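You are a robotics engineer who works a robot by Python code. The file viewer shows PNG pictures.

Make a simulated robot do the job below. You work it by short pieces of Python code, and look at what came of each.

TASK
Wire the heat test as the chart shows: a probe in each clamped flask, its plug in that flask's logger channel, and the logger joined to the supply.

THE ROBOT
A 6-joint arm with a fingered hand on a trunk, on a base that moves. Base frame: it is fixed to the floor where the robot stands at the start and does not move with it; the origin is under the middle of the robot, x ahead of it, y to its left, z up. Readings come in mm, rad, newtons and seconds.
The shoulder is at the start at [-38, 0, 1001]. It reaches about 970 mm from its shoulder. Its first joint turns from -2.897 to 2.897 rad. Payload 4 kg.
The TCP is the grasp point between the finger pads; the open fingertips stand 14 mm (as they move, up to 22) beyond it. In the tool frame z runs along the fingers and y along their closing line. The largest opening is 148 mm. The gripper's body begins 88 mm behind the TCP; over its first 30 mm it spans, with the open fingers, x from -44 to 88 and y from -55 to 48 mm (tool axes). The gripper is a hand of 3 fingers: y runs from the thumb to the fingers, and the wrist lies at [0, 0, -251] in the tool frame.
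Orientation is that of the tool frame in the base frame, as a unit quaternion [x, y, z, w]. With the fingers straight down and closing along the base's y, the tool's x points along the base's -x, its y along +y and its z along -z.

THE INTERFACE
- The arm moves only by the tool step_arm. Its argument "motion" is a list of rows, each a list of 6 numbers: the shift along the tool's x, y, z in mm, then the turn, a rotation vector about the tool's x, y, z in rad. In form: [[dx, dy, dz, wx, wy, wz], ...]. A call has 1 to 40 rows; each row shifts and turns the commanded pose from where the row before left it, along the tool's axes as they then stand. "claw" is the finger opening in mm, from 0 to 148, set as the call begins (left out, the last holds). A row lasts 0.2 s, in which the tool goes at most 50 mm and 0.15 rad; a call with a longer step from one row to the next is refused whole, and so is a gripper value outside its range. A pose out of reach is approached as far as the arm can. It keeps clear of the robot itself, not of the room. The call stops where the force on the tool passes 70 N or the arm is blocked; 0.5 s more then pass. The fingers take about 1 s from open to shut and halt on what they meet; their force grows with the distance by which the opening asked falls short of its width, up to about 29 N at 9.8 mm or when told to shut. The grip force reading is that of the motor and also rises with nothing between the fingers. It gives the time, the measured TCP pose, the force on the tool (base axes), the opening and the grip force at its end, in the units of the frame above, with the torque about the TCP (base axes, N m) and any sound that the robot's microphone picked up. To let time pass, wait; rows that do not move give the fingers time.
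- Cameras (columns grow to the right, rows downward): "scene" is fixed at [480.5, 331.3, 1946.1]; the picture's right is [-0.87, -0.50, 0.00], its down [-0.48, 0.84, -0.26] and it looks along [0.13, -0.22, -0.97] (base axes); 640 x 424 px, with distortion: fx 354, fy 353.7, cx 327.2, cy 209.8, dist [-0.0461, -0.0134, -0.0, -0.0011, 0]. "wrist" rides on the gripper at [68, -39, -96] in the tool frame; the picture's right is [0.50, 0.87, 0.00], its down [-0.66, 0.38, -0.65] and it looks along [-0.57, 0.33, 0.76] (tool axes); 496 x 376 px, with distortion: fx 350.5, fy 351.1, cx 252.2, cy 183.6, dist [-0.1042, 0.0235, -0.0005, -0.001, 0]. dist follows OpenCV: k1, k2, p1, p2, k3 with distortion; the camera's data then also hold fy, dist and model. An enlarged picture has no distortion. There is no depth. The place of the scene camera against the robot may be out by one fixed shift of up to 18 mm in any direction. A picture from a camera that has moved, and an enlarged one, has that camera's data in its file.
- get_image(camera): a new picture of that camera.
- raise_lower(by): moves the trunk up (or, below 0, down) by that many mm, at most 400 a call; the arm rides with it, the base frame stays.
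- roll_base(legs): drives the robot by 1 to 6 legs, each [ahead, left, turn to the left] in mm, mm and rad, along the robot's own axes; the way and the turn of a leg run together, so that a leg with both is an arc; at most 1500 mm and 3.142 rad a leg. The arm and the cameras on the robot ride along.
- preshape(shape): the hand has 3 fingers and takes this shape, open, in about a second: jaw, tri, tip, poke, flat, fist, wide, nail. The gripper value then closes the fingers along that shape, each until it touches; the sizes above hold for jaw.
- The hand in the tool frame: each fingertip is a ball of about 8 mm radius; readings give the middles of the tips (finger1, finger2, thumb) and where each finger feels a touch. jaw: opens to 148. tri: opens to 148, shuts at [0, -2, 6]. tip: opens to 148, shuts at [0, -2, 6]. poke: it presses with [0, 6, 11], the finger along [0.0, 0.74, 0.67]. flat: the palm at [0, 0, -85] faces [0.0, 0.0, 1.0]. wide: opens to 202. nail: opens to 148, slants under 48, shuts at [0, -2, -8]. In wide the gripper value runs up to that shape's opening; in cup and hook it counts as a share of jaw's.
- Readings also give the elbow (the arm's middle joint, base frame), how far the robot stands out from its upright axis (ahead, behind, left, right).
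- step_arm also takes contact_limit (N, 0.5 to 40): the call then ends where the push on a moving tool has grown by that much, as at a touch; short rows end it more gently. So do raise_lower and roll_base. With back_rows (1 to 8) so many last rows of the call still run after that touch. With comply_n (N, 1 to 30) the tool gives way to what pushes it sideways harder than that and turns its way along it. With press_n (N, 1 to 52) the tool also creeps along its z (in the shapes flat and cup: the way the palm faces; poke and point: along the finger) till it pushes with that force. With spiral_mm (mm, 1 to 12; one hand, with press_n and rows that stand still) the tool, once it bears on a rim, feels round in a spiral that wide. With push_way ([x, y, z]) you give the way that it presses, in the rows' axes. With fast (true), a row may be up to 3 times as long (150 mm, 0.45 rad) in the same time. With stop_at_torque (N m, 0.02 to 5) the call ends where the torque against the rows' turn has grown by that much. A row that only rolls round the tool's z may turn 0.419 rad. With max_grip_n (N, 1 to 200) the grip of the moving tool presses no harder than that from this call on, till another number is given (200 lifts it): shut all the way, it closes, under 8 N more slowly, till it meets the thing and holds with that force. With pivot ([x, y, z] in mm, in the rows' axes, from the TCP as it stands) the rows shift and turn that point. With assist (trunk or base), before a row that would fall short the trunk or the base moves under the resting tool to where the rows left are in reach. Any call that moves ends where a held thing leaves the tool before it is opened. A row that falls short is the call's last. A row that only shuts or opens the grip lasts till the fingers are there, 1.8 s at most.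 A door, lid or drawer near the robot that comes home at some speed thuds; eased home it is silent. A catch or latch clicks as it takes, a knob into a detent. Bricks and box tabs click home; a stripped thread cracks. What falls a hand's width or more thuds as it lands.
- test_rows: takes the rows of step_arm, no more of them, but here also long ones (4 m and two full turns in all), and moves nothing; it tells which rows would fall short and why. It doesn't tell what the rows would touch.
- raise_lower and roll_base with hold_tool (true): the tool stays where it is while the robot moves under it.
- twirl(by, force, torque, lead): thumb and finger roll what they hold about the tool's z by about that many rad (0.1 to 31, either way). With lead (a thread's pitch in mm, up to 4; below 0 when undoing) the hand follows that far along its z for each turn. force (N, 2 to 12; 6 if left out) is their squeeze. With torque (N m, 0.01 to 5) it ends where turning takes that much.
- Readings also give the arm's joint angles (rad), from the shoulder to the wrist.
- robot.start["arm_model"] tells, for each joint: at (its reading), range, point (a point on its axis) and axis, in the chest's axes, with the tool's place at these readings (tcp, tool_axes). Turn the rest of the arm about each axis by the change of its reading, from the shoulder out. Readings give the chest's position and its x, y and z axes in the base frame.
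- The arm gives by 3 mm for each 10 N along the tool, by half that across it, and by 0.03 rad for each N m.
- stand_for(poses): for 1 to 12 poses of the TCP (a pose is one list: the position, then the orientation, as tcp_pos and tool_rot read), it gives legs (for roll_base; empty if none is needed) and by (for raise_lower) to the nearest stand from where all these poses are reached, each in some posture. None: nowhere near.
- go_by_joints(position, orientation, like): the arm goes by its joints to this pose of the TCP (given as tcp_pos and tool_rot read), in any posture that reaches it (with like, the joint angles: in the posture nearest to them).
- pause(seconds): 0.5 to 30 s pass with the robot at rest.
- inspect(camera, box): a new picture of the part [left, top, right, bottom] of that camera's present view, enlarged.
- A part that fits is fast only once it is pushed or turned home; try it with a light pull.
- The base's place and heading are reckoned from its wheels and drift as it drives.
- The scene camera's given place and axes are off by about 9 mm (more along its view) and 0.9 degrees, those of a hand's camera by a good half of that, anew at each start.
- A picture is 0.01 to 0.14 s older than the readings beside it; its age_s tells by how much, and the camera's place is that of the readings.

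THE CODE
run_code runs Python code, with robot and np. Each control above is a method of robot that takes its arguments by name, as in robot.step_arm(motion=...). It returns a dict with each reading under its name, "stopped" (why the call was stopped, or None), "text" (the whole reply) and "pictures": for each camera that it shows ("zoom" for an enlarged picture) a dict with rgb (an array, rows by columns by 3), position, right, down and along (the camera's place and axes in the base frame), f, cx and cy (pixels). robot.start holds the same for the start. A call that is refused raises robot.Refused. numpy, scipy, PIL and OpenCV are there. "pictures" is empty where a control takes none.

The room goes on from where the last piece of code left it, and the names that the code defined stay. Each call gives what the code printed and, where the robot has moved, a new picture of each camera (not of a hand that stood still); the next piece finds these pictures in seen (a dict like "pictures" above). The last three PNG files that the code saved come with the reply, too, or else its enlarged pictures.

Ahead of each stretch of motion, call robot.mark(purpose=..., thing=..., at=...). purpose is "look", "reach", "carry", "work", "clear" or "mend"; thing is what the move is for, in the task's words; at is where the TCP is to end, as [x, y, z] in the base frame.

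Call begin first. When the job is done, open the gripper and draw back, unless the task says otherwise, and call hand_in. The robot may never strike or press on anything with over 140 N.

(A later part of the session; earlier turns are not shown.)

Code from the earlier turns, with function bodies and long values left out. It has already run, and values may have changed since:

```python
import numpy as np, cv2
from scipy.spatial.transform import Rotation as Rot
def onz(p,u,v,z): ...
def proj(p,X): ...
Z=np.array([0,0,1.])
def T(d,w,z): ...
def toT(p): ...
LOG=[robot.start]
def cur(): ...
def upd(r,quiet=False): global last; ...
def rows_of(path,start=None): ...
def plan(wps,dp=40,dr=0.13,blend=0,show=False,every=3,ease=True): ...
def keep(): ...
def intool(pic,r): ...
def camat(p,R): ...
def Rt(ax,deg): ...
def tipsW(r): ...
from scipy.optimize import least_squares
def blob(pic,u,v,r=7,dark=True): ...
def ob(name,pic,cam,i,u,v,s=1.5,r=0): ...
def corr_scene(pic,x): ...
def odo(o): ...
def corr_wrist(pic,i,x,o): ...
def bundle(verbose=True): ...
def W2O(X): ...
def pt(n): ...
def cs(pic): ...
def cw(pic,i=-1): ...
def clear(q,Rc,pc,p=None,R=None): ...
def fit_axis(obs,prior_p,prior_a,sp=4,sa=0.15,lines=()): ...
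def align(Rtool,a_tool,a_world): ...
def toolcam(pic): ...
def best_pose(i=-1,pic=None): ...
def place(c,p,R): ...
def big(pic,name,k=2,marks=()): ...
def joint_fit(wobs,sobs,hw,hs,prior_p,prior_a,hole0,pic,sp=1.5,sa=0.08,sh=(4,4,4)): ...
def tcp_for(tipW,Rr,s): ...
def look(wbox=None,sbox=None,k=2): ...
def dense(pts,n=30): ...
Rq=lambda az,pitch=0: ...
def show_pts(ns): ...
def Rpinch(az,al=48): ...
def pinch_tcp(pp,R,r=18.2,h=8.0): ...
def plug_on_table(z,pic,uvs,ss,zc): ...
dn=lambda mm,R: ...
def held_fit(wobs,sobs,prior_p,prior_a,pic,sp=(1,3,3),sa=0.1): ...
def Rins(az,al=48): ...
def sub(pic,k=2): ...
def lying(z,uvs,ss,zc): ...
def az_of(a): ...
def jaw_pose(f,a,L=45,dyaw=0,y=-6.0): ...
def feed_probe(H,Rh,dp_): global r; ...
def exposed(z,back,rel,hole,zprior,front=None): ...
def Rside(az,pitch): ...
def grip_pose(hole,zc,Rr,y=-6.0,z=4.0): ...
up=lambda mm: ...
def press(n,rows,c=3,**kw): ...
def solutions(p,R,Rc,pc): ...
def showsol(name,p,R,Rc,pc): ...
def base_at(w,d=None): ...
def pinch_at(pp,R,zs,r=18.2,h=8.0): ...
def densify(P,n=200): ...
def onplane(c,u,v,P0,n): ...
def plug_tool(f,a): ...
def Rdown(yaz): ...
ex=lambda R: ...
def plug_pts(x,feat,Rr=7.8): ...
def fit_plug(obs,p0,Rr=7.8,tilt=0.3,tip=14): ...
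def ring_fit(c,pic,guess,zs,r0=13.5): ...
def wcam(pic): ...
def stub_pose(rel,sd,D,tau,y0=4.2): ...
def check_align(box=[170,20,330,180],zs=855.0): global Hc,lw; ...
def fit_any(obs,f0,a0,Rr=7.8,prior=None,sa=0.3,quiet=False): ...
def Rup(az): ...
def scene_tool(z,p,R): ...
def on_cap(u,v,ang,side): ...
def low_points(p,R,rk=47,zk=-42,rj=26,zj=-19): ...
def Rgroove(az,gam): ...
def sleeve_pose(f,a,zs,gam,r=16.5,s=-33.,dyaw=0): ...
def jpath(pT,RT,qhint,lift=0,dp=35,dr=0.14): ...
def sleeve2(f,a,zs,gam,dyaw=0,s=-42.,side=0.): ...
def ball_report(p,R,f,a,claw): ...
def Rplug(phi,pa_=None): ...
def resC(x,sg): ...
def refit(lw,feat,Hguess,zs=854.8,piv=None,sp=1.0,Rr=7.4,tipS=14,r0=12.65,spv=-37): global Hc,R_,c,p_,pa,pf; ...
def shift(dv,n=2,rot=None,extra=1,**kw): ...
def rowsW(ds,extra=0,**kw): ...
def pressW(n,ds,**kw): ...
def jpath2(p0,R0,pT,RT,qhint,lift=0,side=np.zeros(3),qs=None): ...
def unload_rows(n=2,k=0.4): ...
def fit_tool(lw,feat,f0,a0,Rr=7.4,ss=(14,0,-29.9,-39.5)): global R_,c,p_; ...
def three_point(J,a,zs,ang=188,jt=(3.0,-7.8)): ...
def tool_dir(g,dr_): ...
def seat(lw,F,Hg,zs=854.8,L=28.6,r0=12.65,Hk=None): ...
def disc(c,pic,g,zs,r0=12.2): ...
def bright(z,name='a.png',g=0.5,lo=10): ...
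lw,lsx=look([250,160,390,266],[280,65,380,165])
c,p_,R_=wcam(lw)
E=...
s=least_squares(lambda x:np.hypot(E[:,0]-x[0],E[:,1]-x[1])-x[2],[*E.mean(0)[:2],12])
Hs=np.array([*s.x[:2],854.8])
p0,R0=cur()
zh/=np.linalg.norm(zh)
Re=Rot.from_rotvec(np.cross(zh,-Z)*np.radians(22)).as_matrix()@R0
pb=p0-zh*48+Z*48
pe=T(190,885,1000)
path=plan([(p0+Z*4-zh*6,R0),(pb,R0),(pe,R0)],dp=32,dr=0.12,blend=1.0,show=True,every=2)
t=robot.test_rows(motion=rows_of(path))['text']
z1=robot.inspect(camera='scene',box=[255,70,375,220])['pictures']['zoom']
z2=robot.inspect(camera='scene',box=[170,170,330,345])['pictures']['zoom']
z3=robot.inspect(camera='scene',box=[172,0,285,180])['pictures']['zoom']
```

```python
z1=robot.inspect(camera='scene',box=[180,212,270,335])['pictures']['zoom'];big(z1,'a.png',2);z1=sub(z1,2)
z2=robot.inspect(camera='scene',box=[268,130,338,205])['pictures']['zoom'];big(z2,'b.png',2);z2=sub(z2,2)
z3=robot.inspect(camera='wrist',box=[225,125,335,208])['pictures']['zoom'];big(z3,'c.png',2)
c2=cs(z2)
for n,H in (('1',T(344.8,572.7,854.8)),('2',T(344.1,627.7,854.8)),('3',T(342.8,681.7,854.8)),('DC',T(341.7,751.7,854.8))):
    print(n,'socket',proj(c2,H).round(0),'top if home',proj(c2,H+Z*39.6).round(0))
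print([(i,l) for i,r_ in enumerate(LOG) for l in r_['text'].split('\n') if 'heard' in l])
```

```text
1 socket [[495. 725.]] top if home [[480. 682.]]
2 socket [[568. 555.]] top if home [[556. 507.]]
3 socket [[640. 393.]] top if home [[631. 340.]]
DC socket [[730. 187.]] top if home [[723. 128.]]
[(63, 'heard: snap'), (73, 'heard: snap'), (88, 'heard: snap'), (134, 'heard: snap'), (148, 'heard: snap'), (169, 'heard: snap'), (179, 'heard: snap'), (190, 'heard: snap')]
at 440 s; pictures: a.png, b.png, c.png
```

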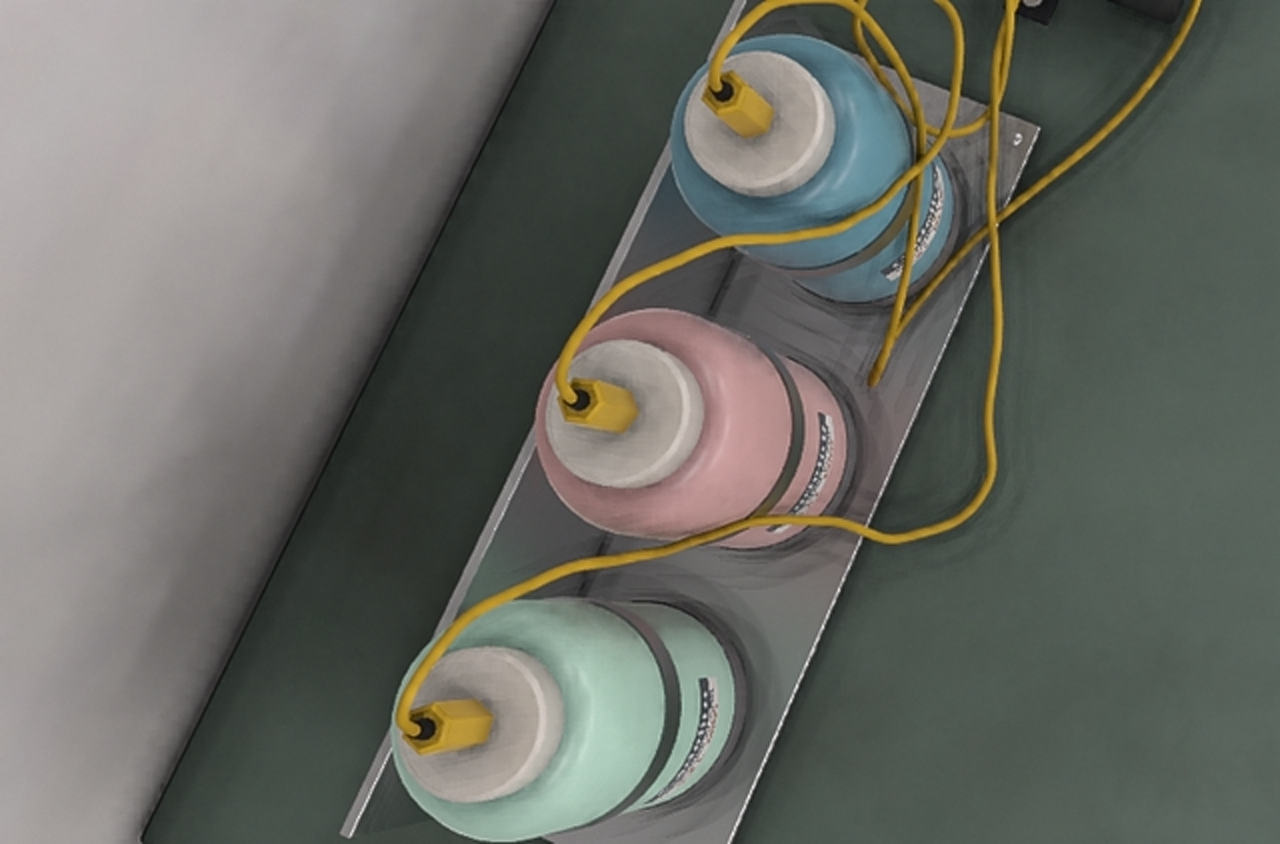

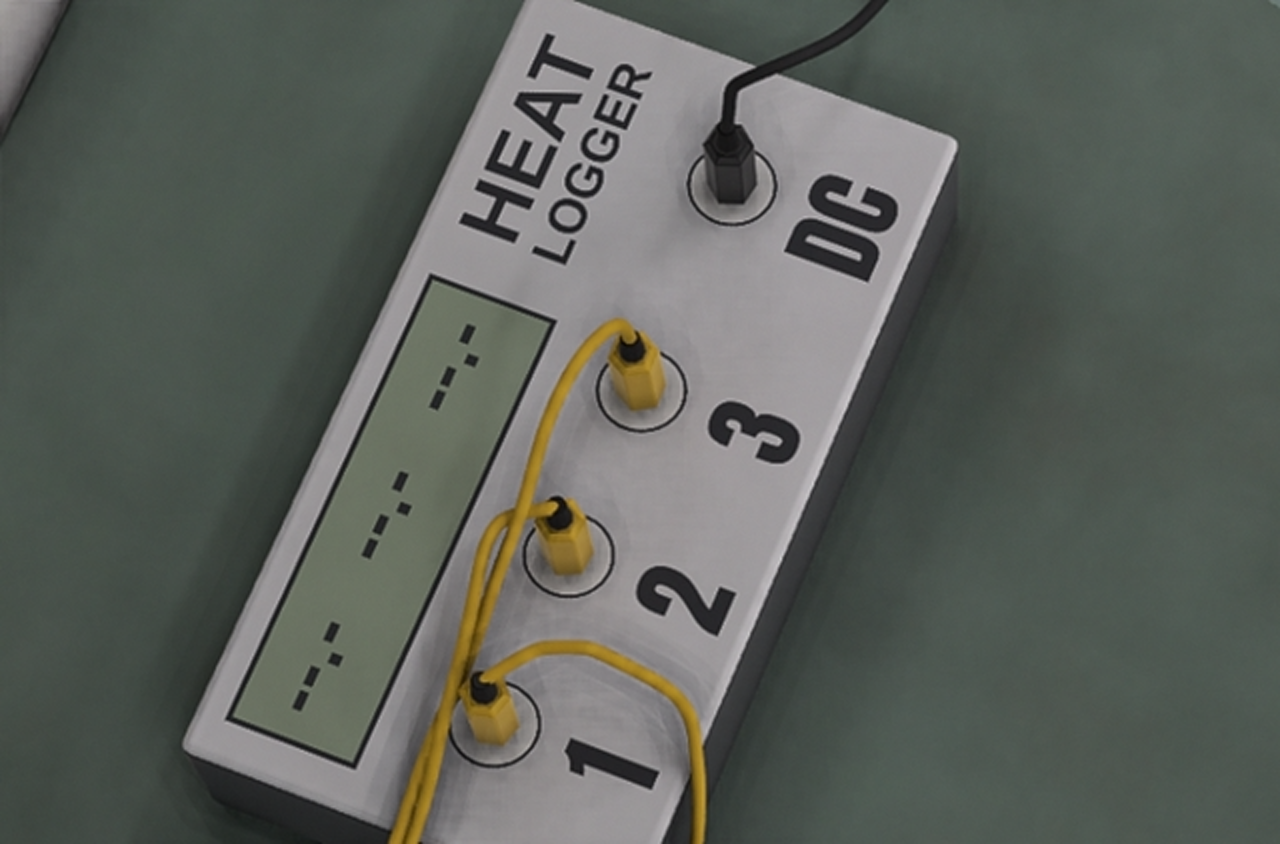

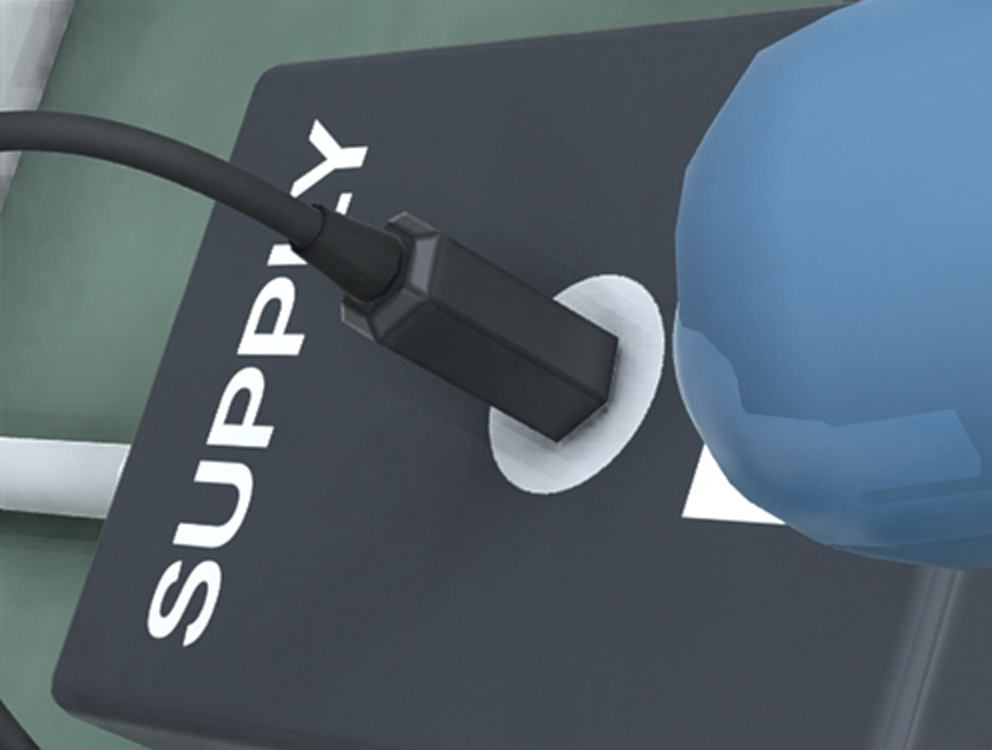

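Request:
hand_in()

```text
Handed in.
```

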